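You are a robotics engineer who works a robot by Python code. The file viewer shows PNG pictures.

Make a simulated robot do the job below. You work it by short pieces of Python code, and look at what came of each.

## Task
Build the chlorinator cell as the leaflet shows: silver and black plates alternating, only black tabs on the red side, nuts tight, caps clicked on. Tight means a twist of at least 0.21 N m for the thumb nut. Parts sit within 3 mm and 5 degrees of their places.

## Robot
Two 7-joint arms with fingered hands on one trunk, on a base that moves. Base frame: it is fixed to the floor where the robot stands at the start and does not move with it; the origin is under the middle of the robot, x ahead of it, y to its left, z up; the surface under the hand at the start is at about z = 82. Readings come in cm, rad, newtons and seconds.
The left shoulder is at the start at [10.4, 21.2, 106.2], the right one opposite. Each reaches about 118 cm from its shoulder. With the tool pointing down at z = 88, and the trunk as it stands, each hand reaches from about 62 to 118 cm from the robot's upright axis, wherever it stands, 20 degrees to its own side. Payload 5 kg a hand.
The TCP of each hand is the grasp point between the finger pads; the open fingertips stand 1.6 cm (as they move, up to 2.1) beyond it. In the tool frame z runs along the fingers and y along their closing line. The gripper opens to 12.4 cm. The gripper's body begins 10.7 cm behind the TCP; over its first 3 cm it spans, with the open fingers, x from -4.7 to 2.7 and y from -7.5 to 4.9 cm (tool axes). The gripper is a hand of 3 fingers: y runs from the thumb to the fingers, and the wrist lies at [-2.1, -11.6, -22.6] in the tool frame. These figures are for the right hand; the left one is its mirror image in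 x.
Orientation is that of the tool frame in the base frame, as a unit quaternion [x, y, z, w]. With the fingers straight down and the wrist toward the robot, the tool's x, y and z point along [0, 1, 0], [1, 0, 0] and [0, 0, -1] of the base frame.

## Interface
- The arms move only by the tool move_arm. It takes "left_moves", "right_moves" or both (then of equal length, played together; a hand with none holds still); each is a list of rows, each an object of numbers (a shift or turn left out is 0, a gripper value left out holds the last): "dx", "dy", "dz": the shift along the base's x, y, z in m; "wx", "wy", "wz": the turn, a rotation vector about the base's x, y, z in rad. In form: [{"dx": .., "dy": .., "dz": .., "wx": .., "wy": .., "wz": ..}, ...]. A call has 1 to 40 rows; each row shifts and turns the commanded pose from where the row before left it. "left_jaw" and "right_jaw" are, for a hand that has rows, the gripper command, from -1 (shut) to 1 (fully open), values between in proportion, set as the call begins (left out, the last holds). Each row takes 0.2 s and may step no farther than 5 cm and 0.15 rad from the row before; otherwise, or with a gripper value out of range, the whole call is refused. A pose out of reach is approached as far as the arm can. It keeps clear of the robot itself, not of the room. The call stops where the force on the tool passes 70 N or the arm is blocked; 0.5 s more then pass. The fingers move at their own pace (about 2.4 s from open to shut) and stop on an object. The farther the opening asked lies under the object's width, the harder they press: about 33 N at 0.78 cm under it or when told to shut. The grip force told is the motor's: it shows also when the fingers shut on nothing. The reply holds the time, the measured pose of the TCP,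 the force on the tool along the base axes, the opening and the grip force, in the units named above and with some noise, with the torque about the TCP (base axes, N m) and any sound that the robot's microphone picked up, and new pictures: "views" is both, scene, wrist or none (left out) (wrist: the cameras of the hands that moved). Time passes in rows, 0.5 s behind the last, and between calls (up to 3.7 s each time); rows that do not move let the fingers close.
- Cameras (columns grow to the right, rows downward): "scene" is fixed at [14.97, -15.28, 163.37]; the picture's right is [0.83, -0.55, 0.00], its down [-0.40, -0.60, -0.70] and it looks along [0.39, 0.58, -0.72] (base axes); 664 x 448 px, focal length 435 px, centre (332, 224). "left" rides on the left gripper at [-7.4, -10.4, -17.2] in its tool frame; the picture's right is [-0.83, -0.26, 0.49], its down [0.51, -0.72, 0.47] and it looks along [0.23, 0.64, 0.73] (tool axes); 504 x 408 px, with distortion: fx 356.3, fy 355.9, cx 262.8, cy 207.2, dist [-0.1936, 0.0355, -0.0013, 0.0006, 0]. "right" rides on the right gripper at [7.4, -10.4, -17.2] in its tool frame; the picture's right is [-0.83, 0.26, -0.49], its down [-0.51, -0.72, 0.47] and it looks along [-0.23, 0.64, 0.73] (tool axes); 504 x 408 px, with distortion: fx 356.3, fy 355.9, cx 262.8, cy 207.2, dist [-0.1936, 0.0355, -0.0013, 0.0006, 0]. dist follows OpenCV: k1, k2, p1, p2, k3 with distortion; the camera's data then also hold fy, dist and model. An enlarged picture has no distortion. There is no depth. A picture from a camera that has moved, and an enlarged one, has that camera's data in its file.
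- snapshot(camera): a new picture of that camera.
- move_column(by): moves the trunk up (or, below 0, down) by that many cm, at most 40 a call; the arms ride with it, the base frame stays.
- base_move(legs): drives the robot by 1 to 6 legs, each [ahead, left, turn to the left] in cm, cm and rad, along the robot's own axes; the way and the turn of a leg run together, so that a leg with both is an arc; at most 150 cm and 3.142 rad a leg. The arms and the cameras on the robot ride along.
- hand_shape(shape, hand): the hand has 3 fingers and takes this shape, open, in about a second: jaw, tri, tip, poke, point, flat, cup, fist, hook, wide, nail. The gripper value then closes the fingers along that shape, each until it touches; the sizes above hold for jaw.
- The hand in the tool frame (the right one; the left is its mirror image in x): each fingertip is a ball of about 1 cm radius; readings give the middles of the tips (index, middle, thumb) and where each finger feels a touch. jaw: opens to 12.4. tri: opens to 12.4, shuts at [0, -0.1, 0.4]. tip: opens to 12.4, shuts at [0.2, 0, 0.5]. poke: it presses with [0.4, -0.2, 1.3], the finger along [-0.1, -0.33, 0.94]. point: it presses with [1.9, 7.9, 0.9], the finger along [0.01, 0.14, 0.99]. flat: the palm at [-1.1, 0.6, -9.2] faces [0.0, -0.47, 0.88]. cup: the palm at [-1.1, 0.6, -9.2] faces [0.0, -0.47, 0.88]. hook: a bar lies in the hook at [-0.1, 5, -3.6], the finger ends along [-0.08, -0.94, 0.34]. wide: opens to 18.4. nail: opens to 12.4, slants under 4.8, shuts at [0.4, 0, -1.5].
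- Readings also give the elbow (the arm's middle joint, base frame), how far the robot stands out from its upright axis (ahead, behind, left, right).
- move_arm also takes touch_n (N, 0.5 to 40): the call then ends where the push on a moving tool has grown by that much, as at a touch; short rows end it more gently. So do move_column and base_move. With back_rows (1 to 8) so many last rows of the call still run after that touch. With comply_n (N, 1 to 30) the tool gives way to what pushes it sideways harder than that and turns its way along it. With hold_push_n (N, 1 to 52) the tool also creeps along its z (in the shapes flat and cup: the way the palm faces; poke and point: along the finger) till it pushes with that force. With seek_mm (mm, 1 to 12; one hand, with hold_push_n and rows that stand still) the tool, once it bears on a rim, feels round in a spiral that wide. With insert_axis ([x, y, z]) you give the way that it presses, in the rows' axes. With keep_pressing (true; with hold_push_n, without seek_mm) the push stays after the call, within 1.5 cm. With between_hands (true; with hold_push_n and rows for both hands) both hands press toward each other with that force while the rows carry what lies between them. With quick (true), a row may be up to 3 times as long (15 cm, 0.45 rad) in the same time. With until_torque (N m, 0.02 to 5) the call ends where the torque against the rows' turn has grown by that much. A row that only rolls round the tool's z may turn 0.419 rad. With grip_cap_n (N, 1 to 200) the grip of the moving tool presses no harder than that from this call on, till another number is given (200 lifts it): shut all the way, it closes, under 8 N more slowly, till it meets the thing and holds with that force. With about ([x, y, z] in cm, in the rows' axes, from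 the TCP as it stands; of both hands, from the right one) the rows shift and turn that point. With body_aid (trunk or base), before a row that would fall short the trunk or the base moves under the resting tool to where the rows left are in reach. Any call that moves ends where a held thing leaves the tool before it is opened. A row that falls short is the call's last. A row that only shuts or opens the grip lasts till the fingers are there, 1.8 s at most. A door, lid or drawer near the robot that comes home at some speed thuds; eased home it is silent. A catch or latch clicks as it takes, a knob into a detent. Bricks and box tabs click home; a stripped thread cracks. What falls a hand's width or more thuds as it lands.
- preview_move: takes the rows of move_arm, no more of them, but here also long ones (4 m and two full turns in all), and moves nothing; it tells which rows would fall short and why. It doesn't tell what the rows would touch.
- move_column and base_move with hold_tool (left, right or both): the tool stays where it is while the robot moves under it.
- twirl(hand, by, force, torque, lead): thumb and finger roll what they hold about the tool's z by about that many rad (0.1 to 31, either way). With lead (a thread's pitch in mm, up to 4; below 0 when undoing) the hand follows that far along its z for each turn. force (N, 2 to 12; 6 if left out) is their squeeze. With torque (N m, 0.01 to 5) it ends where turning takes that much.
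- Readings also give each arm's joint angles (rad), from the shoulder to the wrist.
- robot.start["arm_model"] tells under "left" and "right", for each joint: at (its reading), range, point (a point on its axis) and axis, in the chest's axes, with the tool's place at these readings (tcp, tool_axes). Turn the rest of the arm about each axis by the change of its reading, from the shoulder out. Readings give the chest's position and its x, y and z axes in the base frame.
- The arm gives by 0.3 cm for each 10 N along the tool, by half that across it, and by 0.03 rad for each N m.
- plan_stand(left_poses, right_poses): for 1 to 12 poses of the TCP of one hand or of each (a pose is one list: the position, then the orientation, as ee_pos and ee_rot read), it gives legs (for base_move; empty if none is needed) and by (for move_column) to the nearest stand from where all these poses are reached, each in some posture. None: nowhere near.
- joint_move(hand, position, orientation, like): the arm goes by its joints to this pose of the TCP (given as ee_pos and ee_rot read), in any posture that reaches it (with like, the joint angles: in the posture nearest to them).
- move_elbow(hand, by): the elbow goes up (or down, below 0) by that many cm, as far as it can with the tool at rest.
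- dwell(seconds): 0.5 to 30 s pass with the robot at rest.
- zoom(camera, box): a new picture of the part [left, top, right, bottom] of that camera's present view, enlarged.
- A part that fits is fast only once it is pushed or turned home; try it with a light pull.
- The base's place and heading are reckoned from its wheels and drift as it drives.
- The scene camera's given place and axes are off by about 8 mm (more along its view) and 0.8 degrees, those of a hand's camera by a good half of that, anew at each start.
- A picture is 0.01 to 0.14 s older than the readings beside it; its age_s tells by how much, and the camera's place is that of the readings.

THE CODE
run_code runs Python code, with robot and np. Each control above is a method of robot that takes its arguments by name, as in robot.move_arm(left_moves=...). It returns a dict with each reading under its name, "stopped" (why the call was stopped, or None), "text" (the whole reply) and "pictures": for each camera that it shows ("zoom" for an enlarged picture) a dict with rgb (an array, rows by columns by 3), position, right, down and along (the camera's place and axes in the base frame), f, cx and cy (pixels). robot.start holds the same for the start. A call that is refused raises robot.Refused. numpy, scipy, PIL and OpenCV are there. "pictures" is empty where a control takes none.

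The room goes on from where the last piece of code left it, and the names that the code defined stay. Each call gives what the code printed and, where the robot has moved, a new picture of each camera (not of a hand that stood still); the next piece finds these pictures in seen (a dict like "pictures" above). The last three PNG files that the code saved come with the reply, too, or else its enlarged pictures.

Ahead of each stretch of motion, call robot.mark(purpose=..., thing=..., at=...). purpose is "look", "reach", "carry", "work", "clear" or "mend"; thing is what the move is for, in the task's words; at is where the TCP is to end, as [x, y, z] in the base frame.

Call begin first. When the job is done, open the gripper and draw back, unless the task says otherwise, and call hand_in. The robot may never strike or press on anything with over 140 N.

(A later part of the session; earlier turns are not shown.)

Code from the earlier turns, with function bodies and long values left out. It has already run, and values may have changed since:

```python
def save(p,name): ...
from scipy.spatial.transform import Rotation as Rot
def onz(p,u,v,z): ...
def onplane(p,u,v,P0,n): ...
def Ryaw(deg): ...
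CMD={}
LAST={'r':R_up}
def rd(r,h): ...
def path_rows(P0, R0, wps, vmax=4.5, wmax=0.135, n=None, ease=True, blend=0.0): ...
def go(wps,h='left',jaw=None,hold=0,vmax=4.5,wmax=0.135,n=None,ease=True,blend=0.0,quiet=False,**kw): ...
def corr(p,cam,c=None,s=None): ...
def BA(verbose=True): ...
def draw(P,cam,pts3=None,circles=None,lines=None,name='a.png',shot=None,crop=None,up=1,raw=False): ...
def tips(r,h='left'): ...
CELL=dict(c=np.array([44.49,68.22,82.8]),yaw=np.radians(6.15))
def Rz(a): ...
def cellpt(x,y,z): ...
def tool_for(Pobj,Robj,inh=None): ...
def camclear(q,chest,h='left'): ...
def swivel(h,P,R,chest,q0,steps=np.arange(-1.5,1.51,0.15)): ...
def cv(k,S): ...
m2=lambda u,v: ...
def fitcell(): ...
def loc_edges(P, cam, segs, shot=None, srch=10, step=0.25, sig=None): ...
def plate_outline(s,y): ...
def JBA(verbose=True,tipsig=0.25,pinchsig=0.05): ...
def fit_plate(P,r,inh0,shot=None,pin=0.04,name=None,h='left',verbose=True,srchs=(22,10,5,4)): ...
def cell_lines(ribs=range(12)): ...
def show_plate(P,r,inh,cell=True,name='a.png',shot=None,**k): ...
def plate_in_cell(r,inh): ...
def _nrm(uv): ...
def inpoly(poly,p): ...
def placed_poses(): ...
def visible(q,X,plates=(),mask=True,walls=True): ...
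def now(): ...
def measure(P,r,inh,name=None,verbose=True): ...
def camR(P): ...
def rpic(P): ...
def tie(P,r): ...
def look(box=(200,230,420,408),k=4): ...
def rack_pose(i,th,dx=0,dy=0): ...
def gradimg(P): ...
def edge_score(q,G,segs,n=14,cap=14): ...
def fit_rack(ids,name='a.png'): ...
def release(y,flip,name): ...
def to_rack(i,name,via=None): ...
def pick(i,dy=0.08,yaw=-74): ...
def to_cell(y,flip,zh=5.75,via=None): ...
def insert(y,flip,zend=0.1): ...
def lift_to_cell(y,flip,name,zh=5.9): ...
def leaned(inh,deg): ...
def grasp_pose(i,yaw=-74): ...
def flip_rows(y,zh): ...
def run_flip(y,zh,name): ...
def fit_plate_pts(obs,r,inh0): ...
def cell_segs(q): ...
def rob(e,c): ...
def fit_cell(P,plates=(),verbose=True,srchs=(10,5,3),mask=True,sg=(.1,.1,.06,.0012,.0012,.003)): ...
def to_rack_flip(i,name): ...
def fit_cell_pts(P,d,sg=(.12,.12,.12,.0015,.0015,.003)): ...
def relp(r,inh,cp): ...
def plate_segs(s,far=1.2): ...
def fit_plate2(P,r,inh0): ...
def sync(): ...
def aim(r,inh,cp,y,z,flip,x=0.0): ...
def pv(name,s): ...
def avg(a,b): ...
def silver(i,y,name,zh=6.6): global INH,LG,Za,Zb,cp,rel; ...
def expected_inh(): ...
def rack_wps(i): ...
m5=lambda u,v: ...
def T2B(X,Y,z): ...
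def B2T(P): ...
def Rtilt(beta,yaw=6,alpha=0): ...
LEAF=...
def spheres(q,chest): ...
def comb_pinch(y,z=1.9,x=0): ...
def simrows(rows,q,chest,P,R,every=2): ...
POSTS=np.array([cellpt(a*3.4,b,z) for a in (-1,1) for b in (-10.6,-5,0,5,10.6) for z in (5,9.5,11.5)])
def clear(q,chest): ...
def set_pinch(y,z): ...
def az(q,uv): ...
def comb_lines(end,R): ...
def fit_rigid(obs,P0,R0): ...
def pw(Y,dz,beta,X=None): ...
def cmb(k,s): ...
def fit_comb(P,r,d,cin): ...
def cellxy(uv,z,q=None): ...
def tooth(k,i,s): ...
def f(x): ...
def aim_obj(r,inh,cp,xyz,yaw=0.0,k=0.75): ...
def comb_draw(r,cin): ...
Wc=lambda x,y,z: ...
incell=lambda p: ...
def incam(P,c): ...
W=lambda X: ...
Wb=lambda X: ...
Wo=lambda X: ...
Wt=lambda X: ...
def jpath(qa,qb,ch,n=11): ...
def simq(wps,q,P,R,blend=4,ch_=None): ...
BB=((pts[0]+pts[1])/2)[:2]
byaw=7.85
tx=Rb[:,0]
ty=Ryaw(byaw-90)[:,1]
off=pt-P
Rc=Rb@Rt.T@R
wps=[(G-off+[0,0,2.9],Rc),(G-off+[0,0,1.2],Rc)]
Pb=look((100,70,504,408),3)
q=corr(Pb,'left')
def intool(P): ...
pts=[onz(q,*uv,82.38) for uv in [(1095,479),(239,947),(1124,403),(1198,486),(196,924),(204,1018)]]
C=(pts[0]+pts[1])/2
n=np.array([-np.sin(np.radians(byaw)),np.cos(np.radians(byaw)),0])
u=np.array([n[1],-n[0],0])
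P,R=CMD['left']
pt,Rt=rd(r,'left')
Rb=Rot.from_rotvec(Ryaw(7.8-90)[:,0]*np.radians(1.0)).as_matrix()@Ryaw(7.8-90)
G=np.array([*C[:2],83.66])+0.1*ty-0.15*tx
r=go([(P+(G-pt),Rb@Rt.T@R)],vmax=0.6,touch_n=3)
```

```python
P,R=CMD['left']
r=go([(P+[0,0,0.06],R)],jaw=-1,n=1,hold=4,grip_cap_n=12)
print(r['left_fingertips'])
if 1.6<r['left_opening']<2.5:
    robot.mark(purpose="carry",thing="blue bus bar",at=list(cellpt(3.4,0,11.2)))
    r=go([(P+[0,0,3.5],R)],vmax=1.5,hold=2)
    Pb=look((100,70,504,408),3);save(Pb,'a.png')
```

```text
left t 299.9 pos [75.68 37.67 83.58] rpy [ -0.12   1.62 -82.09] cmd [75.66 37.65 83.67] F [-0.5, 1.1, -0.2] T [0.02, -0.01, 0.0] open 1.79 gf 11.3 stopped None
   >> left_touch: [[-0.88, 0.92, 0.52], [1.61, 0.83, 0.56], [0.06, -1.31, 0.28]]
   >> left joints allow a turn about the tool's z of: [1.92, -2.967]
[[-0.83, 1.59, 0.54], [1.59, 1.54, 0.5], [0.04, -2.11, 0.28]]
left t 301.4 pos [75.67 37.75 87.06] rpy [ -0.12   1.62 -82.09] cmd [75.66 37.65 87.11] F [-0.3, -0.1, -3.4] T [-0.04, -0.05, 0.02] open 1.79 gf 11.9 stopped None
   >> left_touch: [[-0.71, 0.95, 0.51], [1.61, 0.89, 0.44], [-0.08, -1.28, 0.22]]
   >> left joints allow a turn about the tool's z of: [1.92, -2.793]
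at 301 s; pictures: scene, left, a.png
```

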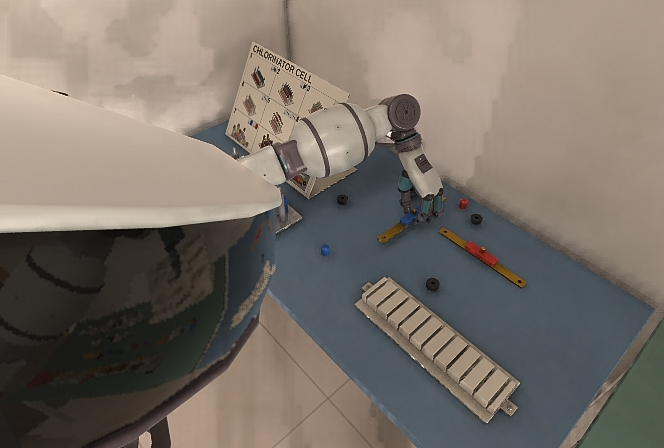

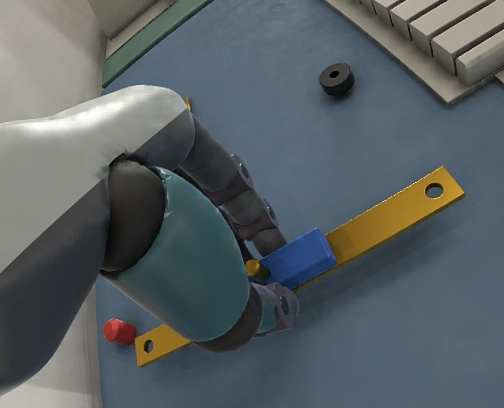

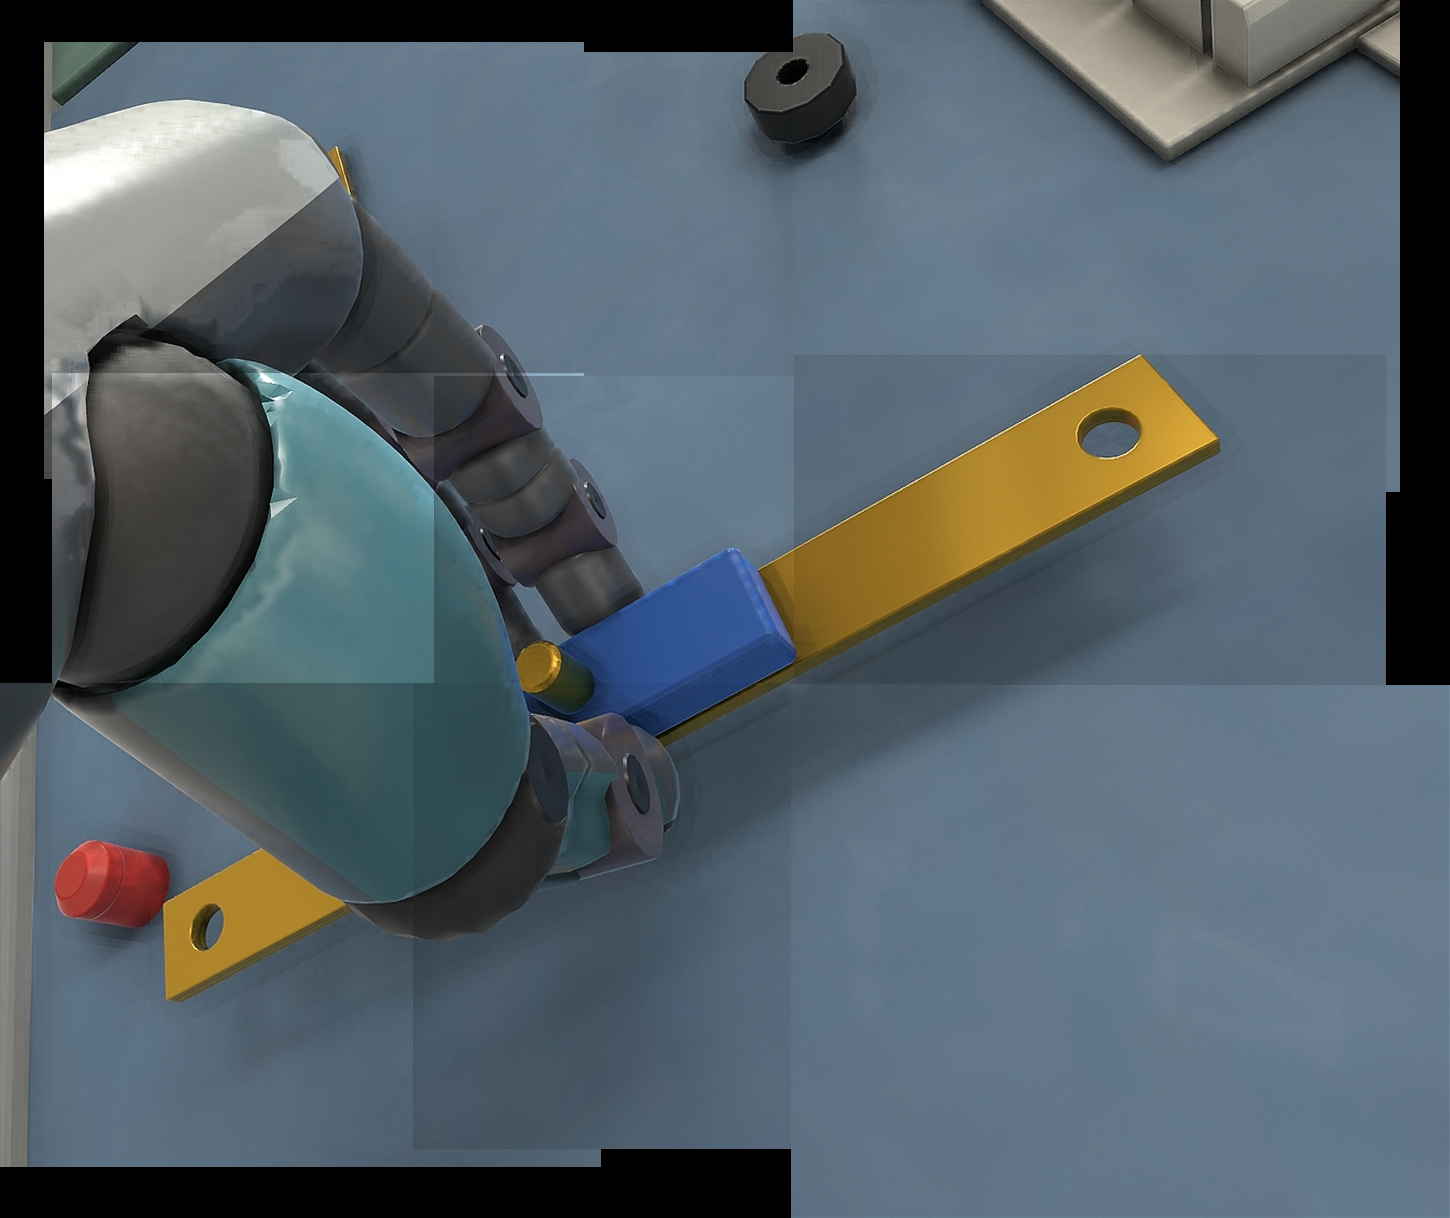

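```python
BW,BL,BHY=1.1,11.9,10.6
def fit_bar(P,d):
    M={'hn':(0,-BHY,0),'hf':(0,BHY,0),'n+':(BW,-BL,0),'n-':(-BW,-BL,0),'f+':(BW,BL,0),'f-':(-BW,BL,0),'stud':(0,0,2.46),'n-b':(-BW,-BL,-0.38)}
    Po,Ro=fit_rigid([(intool(P),[(M[k],v) for k,v in d.items()])],np.array([0.15,-0.15,1.25]),np.array([[0,1,0],[1,0,0],[0,0,-1.]]))
    print('bar in tool',Po,Rot.from_matrix(np.array([[0,1,0],[1,0,0],[0,0,-1.]])@Ro).as_euler('xyz',degrees=True));return [Po,Ro]
BIN=fit_bar(Pb,{'hn':(1109,433),'hf':(207,927),'n+':(1142,354),'n-':(1218,438),'f+':(163,904),'f-':(167,998),'stud':(538,667),'n-b':(1220,449)})
Pt_,Rt_=tool_for(cellpt(3.4,0,9.93+3.0),Rz(CELL['yaw']),BIN);print(Pt_)
wps=[(np.array([72,41,93.]),Ryaw(-75)),(np.array([60,51,99.5]),Ryaw(-35)),(Pt_+[1.5,-4,2.5],Ryaw(0)),(Pt_,Rt_)]
simq(wps,np.array(r['left_joint angles']),*CMD['left'],blend=3.5)
# clearance of the bar itself
P,R=CMD['left']
for w_ in path_rows(P,R,wps,blend=3.5,vmax=3.5,wmax=0.11):
    P=P+100*np.array([w_['dx'],w_['dy'],w_['dz']]);R=Rot.from_rotvec([w_['wx'],w_['wy'],w_['wz']]).as_matrix()@R
    B=np.array([P+R@(BIN[0]+BIN[1]@[0,y,-0.4]) for y in np.linspace(-12,12,25)])
    print(P.round(0),'leaf',min(np.linalg.norm(LEAF-b,axis=1).min() for b in B).round(1),'posts',min(np.linalg.norm(POSTS-b,axis=1).min() for b in B).round(1),'z',B[:,2].min().round(1))
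```

```text
res [-2.1  0.2  0.4 -0.5 -1.8 -1.   1.6  0.3  1.1 -1.4 -1.7  2.1  0.6 -0.   0.9  0.6]
bar in tool [ 0.113 -0.163  1.325] [-0.266  0.571 -0.554]
[48.202 68.456 97.125]
  end q [-0.25  1.    0.79  1.93  1.13 -1.17  0.04] elbow [ -6.  63. 110.] min clear leaf/wall/table/cell [ 8.2 14.8  8.9  6.3] margin 0.48 max step 0.31 rows 15
[75. 38. 88.] leaf 25.8 posts 25.7 z 86.2
[74. 39. 90.] leaf 24.9 posts 24.6 z 88.1
[72. 41. 92.] leaf 23.2 posts 23.2 z 90.5
[70. 42. 94.] leaf 20.8 posts 21.9 z 92.1
[69. 44. 95.] leaf 18.1 posts 21.0 z 93.1
[67. 45. 96.] leaf 14.9 posts 19.9 z 94.1
[65. 47. 97.] leaf 11.3 posts 18.4 z 95.0
[63. 48. 98.] leaf 7.7 posts 16.6 z 96.0
[61. 50. 99.] leaf 4.4 posts 14.7 z 96.9
[60. 52. 99.] leaf 2.2 posts 12.6 z 97.6
[ 58.  54. 100.] leaf 3.8 posts 10.2 z 97.7
[ 56.  56. 100.] leaf 5.9 posts 7.9 z 97.8
[ 54.  58. 100.] leaf 8.1 posts 6.0 z 97.8
[ 53.  61. 100.] leaf 10.4 posts 4.5 z 97.8
[ 51.  63. 100.] leaf 12.6 posts 3.7 z 97.8
[49. 66. 99.] leaf 14.3 posts 2.8 z 97.0
[49. 68. 98.] leaf 14.9 posts 1.6 z 96.0
[48. 68. 97.] leaf 15.1 posts 1.0 z 95.4
at 301 s; pictures: none, as the robot has not moved
```

```python
def barclear(wps,**k):
    P,R=CMD['left'];m=[99,99]
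    for w_ in path_rows(P,R,wps,**k):
        P=P+100*np.array([w_['dx'],w_['dy'],w_['dz']]);R=Rot.from_rotvec([w_['wx'],w_['wy'],w_['wz']]).as_matrix()@R
        B=np.array([P+R@(BIN[0]+BIN[1]@[0,y,-0.4]) for y in np.linspace(-12,12,25)])
        m=np.minimum(m,[min(np.linalg.norm(LEAF-b,axis=1).min() for b in B),min(np.linalg.norm(POSTS-b,axis=1).min() for b in B)])
    print('bar clear leaf/posts',m)
wps=[(np.array([70,39,93.]),Ryaw(-72)),(np.array([57,48,99.5]),Ryaw(-35)),(Pt_+[0.5,-4,2.5],Ryaw(0)),(Pt_,Rt_)]
kw=dict(blend=3.5,vmax=3.5,wmax=0.11)
simq(wps,np.array(r['left_joint angles']),*CMD['left'],blend=3.5);barclear(wps,**kw)
r=go(wps,hold=1,**kw)
print(r['left_joint angles'],r['left_elbow'])
Pb=look((100,70,504,408),3);save(Pb,'a.png')
```

```text
end q [-0.26  1.    0.79  1.93  1.13 -1.17  0.05] elbow [ -6.  63. 111.] min clear leaf/wall/table/cell [ 9.4 15.2  8.8  6.1] margin 0.48 max step 0.3 rows 15
bar clear leaf/posts [5.975 1.03 ]
left t 305.4 pos [48.26 68.28 97.26] rpy [ 0.12 -0.82  6.32] cmd [48.202 68.456 97.125] F [-0.2, 0.3, -2.5] T [0.0, 0.01, 0.04] open 1.79 gf 11.3 stopped None
   >> left_touch: [[-0.97, 0.86, 0.5], [1.55, 0.92, 0.48], [0.1, -1.25, 0.29]]
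   >> left joints allow a turn about the tool's z of: [3.142, -2.094]
[-0.188, 0.951, 0.78, 1.929, 1.105, -1.216, 0.009] [-5.8, 61.3, 107.71]
at 305 s; pictures: scene, left, a.png
```

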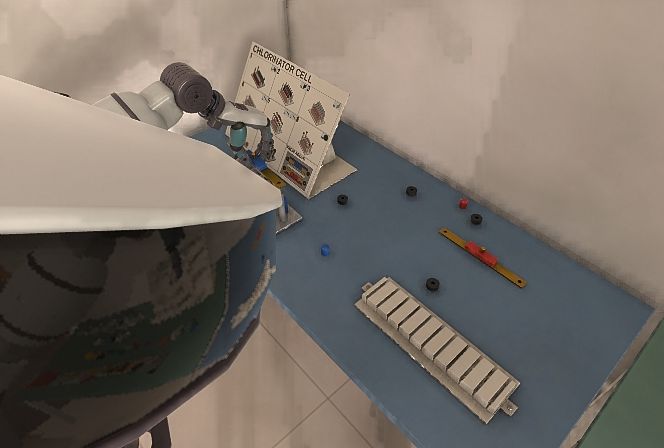

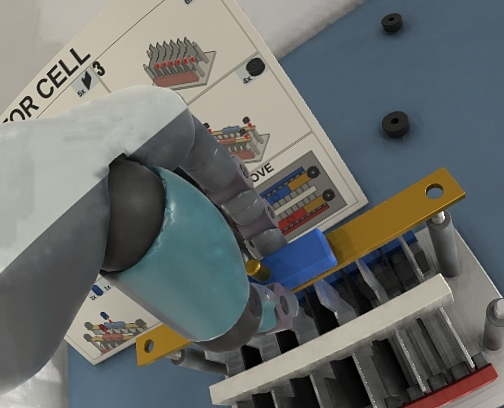

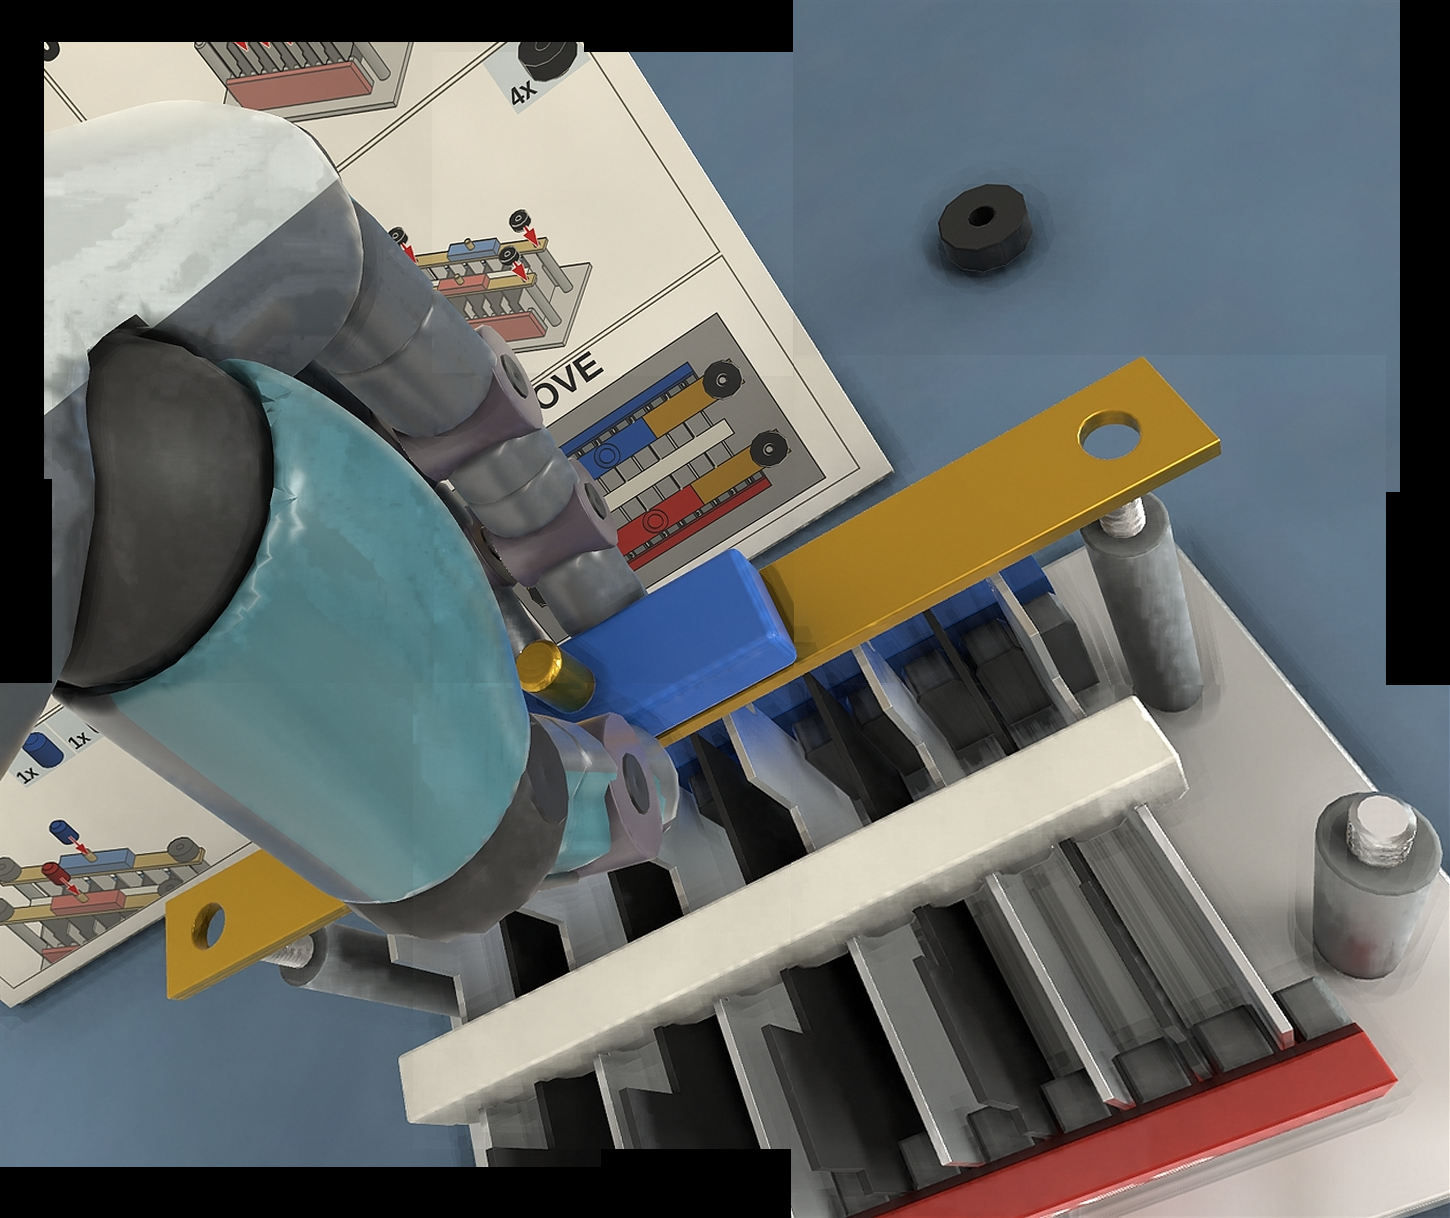

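```python
BIN=fit_bar(Pb,{'hn':(1109,435),'hf':(209,926),'n+':(1144,357),'n-':(1220,440),'f+':(166,901),'f-':(169,997),'stud':(538,667),'n-b':(1221,451)})
d={('post',-1,-1,'ht'):(1381,821),('post',-1,-1,'hs'):(1378,845),('post',1,-1,'hs'):(1125,524),('post',1,1,'hs'):(302,954),('wall',-1,-1,'xo',1):(1398,1079),('wall',-1,-1,'xi',1):(1361,1023),('wall',1,-1,'xo',1):(1036,556)}
cp=fit_cell_pts(Pb,d,sg=(.2,.2,.15,.003,.003,.004))
def post_lines(c):
    L=[]
    for sx in(-1,1):
        for sy in(-1,1):
            for rad,hh in((.33,11.195),(.39,9.55),(.85,9.55),(.85,0)):
                L.append((np.array([(sx*3.397+rad*np.cos(t),sy*10.584+rad*np.sin(t),hh) for t in np.linspace(0,6.284,30)])@c[1].T+c[0],(255,0,0)))
    return L
Pn=look((395,165,480,285),9);draw(Pn,'left',lines=post_lines(cp),name='a.png')
Pf=look((125,320,225,390),9);draw(Pf,'left',lines=post_lines(cp),name='b.png')
relp(r,BIN,cp)
```

```text
res [-1.   0.3  0.5 -1.1 -2.2 -1.8  0.7  0.4  0.9 -0.  -1.8  1.   0.5 -0.1  1.3  0.8]
bar in tool [ 0.122 -0.16   1.362] [-0.47   1.138 -0.823]
[ 1.4 -1.7 -0.9 -0.4 -0.4  2.5  9.  -0.1 -1.1  1.8  1.6  8.8 -7.2 -0.9]
cell shift [ 0.064 -0.069 -0.045] [-0.086 -1.775 -1.574]
plate in cell [ 3.409 -0.102 13.066] [-0.337  0.424 -0.409]
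at 305 s; pictures: a.png, b.png
```

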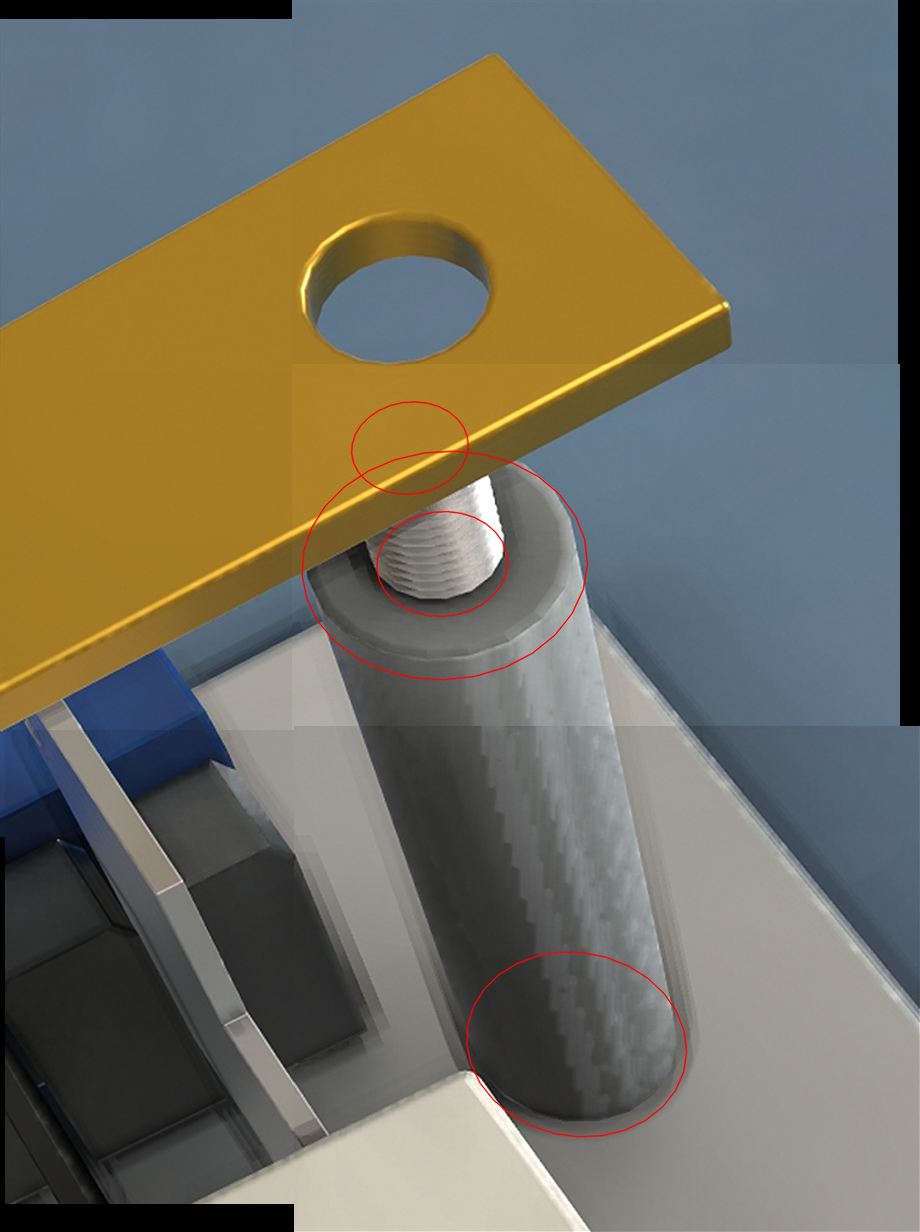

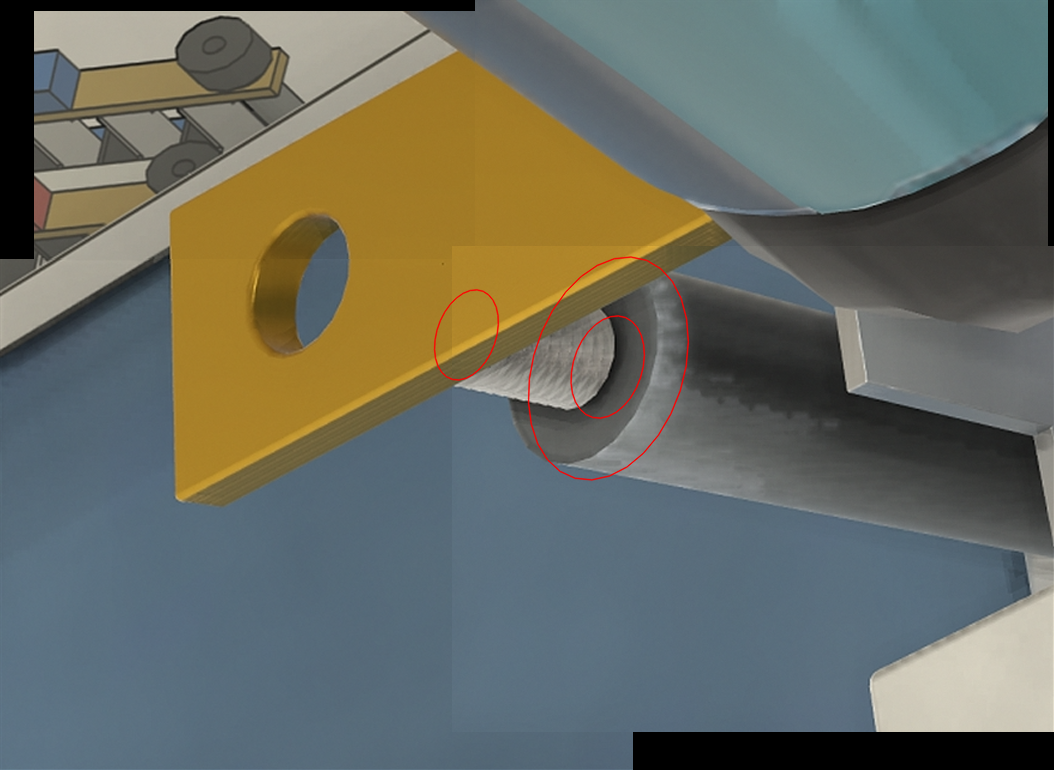

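```python
def two_pts(obsA,obsB,D=21.19,dz=0.0):
    (qa,ua),(qb,ub)=obsA,obsB
    from scipy.optimize import brentq
    f=lambda z:np.linalg.norm((onz(qa,*ua,z-dz/2)-onz(qb,*ub,z+dz/2))[:2])-D
    z=brentq(f,80,99);return onz(qa,*ua,z-dz/2),onz(qb,*ub,z+dz/2)
qn_,qf_=corr(Pn,'left'),corr(Pf,'left')
S1,S2=two_pts((qn_,(438,544)),(qf_,(578,359)))
H1,H2=two_pts((qn_,(397,287)),(qf_,(300,283)),dz=-0.1)
C0=lambda p:(Rz(CELL['yaw']).T@(p-CELL['c'])).round(2)
print('studs',C0(S1),C0(S2));print('holes',C0(H1),C0(H2))
pt,Rt=rd(r,'left');print([C0(pt+Rt@(BIN[0]+BIN[1]@[0,s*10.6,0])) for s in(-1,1)])
Pr=look((460,280,504,360),9);draw(Pr,'left',lines=post_lines(cp),name='a.png');
```

```text
studs [  3.4  -10.66   9.84] [ 3.48 10.53  9.84]
holes [  3.33 -10.8   13.13] [ 3.49 10.39 13.03]
[array([  3.36, -10.77,  13.09]), array([ 3.54, 10.42, 12.96])]
at 305 s; pictures: a.png
```

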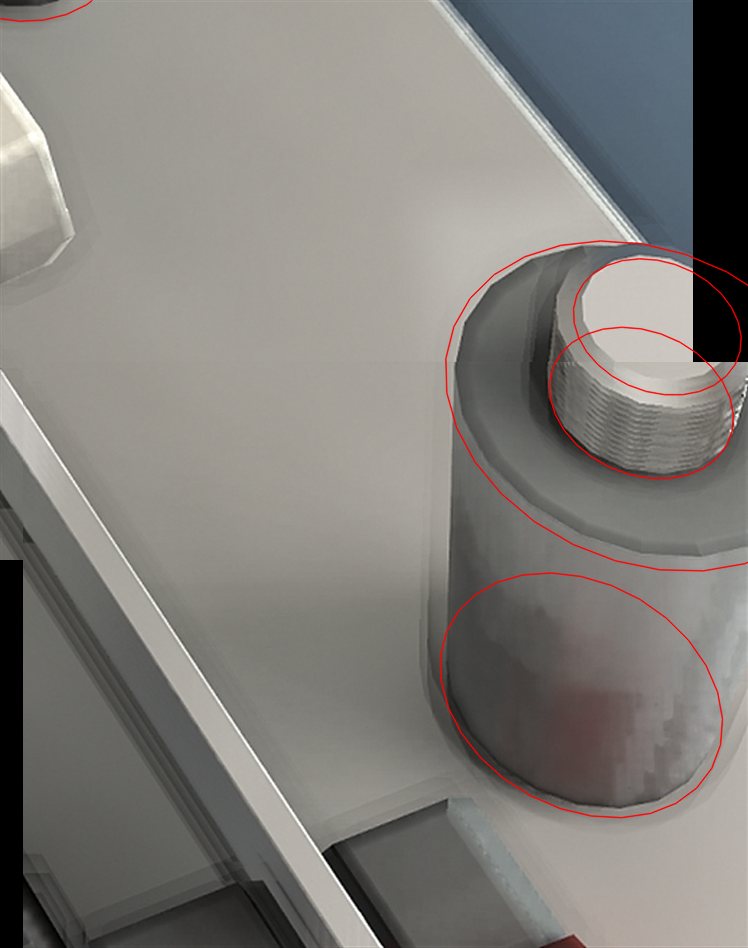

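```python
P,R=CMD['left'];pt,Rt=rd(r,'left');ex=Rz(CELL['yaw'])[:,0];ey=Rz(CELL['yaw'])[:,1]
R2=Rz(np.radians(0.24))@Rot.from_rotvec(ex*np.radians(0.3)).as_matrix()@R
dxy=0.03*ex+0.13*ey
goal=pt+dxy
r=go([(P+dxy+[0,0,-0.9],R2)],n=3,hold=1)
p1,_=rd(r,'left');print('err',C0(p1)-C0(goal))
P,R=CMD['left'];e=(goal-p1)*[1,1,0]*0.6
r=go([(P+e+[0,0,-0.3],R),(P+e+[0,0,-2.2],R)],vmax=0.35,touch_n=3)
p2,_=rd(r,'left');print('moved',C0(p2)-C0(goal))
Pb=look((100,70,504,408),3);save(Pb,'a.png')
```

```text
left t 306.5 pos [48.31 68.45 96.23] rpy [ 0.93 -0.71  6.89] cmd [48.218 68.589 96.225] F [-0.4, -0.8, -2.3] T [0.01, -0.01, -0.01] open 1.71 gf 11.2 stopped None
   >> left_touch: [[-0.91, 0.9, 0.54], [1.58, 0.84, 0.52], [-0.08, -1.24, 0.34]]
   >> left joints allow a turn about the tool's z of: [3.142, -2.618]
err [ 0.04  0.03 -1.03]
left t 307.8 pos [48.23 68.68 95.91] rpy [ 0.93 -0.71  6.89] cmd [48.23 68.68 95.91] F [0.6, -0.1, -2.6] T [0.0, -0.02, -0.02] open 1.71 gf 13.2 stopped stopped in row 4 (left hand): the force on the tool changed by as much as was asked; the commanded pose now lies on the row's line, as far along as the tool got
   >> left_touch: [[-0.92, 0.88, 0.49], [1.59, 0.91, 0.58], [-0.1, -1.37, 0.3]]
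   >> left joints allow a turn about the tool's z of: [3.142, -1.571]
   >> stopped in row 4 (left hand): the force on the tool changed by as much as was asked; the commanded pose now lies on the row's line, as far along as the tool got
moved [-0.02  0.27 -1.35]
at 308 s; pictures: scene, left, a.png
```

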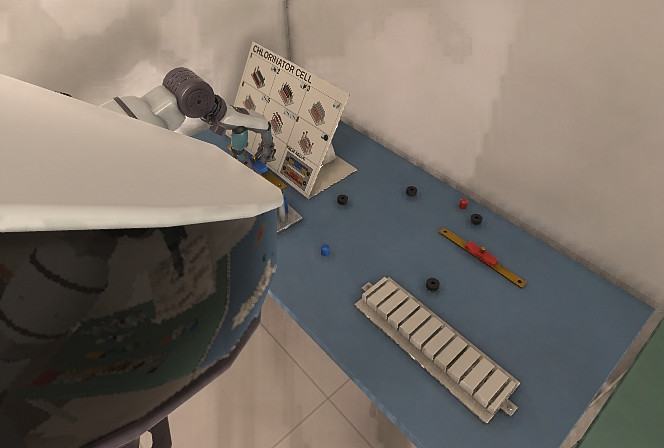

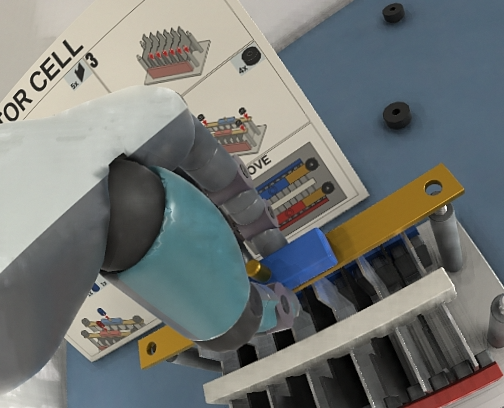

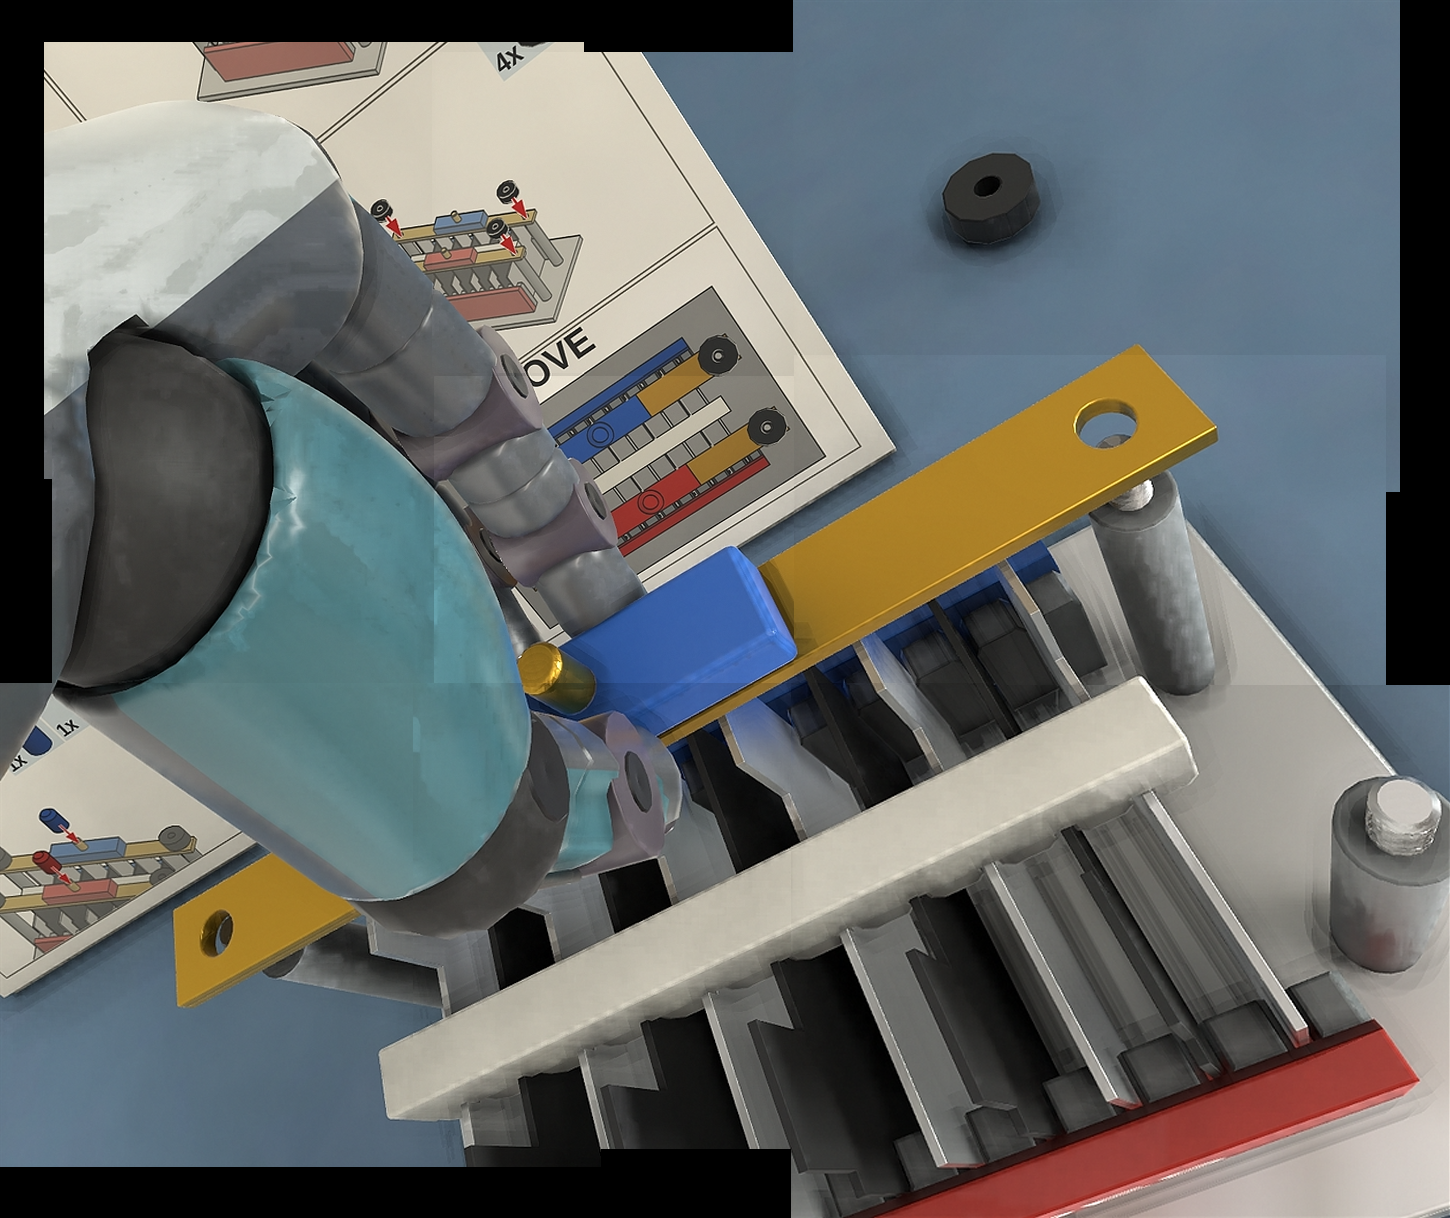

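```python
BIN=fit_bar(Pb,{'hn':(1106,424),'hf':(216,932),'n+':(1140,345),'n-':(1217,429),'f+':(174,910),'f-':(179,1005),'stud':(540,668),'n-b':(1218,440)})
pt,Rt=rd(r,'left');print([C0(pt+Rt@(BIN[0]+BIN[1]@[0,s*10.6,0])) for s in(-1,1)])
Pn=look((405,165,475,245),10);save(Pn,'a.png')
Pf=look((130,325,210,380),10);save(Pf,'b.png')
```

```text
res [-1.   1.4  1.4 -0.1 -2.7 -0.5  0.8 -0.5  0.3 -1.2 -2.3  0.7  0.5  0.4  1.5 -0.2]
bar in tool [ 0.075 -0.166  1.398] [-1.236  0.675 -0.047]
[array([  3.61, -10.4 ,  11.7 ]), array([ 3.29, 10.8 , 11.59])]
at 308 s; pictures: a.png, b.png
```

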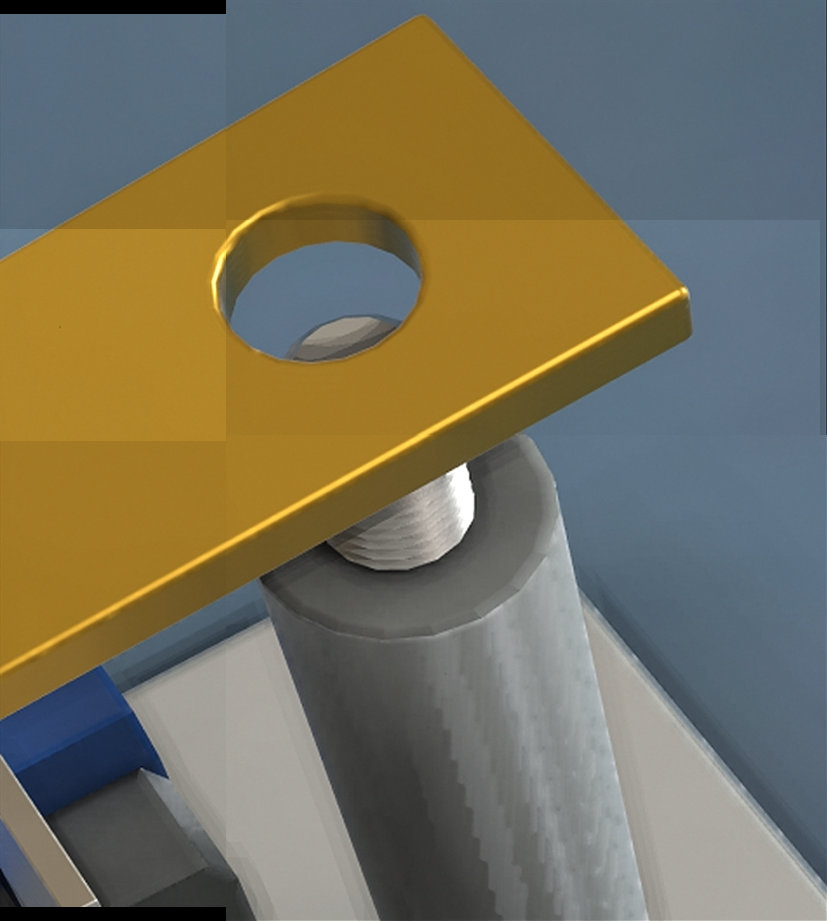

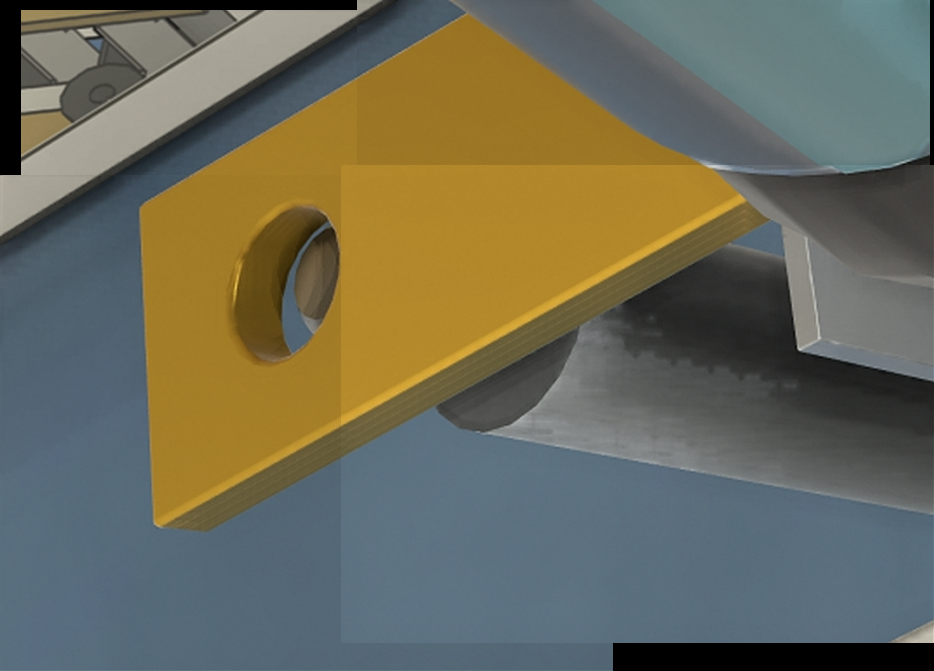

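```python
qn_,qf_=corr(Pn,'left'),corr(Pf,'left');z0=CELL['c'][2]
print('near foot',C0(onz(qn_,399,510,z0+9.84)),'near top',[C0(onz(qn_,352,378,z0+z)) for z in(11.2,11.35)])
print('far top',[C0(onz(qf_,335,283,z0+z)) for z in(11.2,11.35)],'far shoulder',C0(onz(qf_,505,322,z0+9.84)))
H1,H2=two_pts((qn_,(318,278)),(qf_,(284,284)),dz=-0.1);print('holes',C0(H1),C0(H2))
d={('post',-1,-1,'ht'):(1404,803),('wall',-1,-1,'xo',1):(1420,1079),('wall',-1,-1,'xi',1):(1381,1020),('wall',1,-1,'xo',1):(1041,536)}
qb=corr(Pb,'left');print(C0(onz(qb,1404,803,z0+11.2)),C0(onz(qb,1420,1079,z0+5.0)),[C0(onz(qb,*uv,z0+8.27)) for uv in[(1143,675),(1190,738),(378,1050),(386,1115)]])
def ring(c,rad): return [cellpt(c[0]+rad*np.cos(t),c[1]+rad*np.sin(t),c[2]) for t in np.linspace(0,6.284,40)]
ls=[]
for c in [(3.40,-10.66),(3.48,10.53)]:
    ls+=[(ring((*c,9.84),.39),(255,0,0)),(ring((*c,9.84),.8),(255,0,0)),(ring((*c,11.3),.39),(0,255,0))]
draw(Pn,'left',lines=ls,name='a.png');draw(Pf,'left',lines=ls,name='b.png');
```

```text
near foot [  3.19 -10.35   9.84] near top [array([  3.3 , -10.34,  11.2 ]), array([  3.22, -10.31,  11.35])]
far top [array([ 3.29, 10.74, 11.2 ]), array([ 3.21, 10.6 , 11.35])] far shoulder [ 3.14 10.5   9.84]
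holes [  3.61 -10.42  11.75] [ 3.22 10.76 11.65]
[ -3.46 -10.36  11.2 ] [-6.11 -8.98  5.  ] [array([ 0.65, -8.82,  8.27]), array([-0.69, -8.85,  8.27]), array([0.55, 9.37, 8.27]), array([-0.78,  9.37,  8.27])]
at 308 s; pictures: a.png, b.png
```

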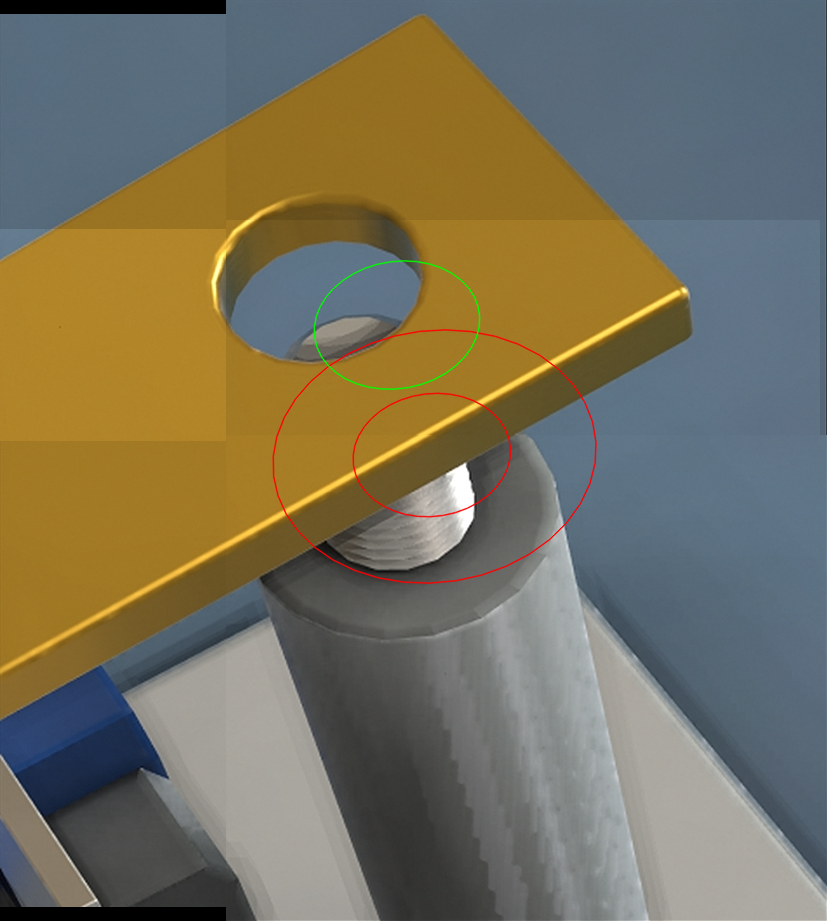

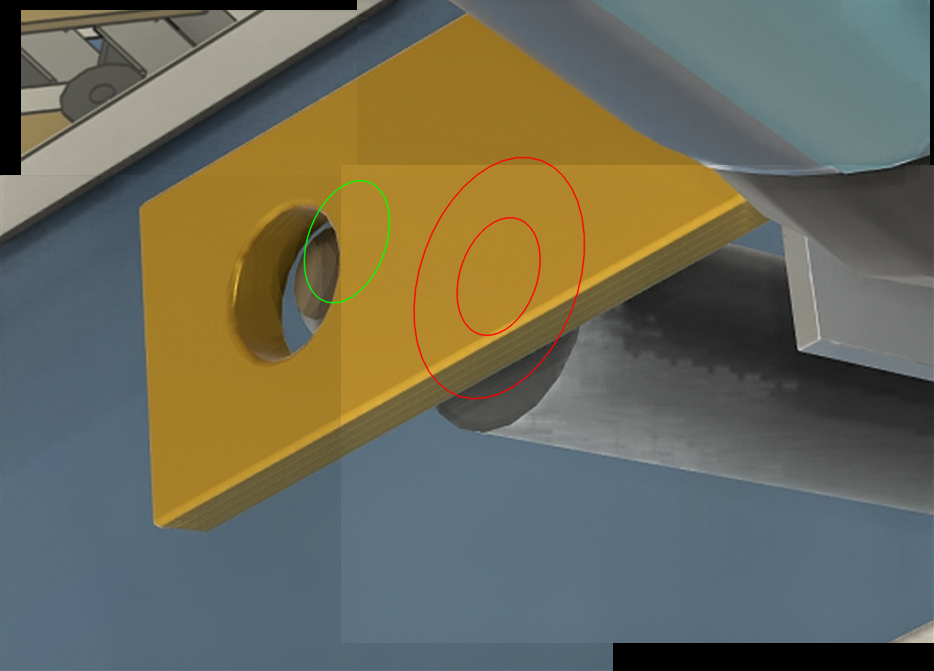

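```python
P,R=CMD['left']
R2=Rz(np.radians(-0.8))@R
r=go([(P+[0,0,0.15],R),(P-0.15*ex+[0,0,0.15],R2)],n=3,hold=1)
Pn=look((405,165,475,245),10);save(Pn,'a.png')
Pf=look((130,325,210,380),10);save(Pf,'b.png')
```

```text
left t 308.6 pos [48.13 68.6  95.98] rpy [ 0.77 -0.69  6.16] cmd [48.081 68.664 96.06 ] F [-0.4, 1.0, -2.4] T [-0.01, -0.02, 0.02] open 1.71 gf 12.1 stopped None
   >> left_touch: [[-0.92, 0.96, 0.6], [1.57, 0.86, 0.54], [-0.1, -1.38, 0.31]]
   >> left joints allow a turn about the tool's z of: [3.142, -1.571]
at 309 s; pictures: scene, a.png, b.png
```

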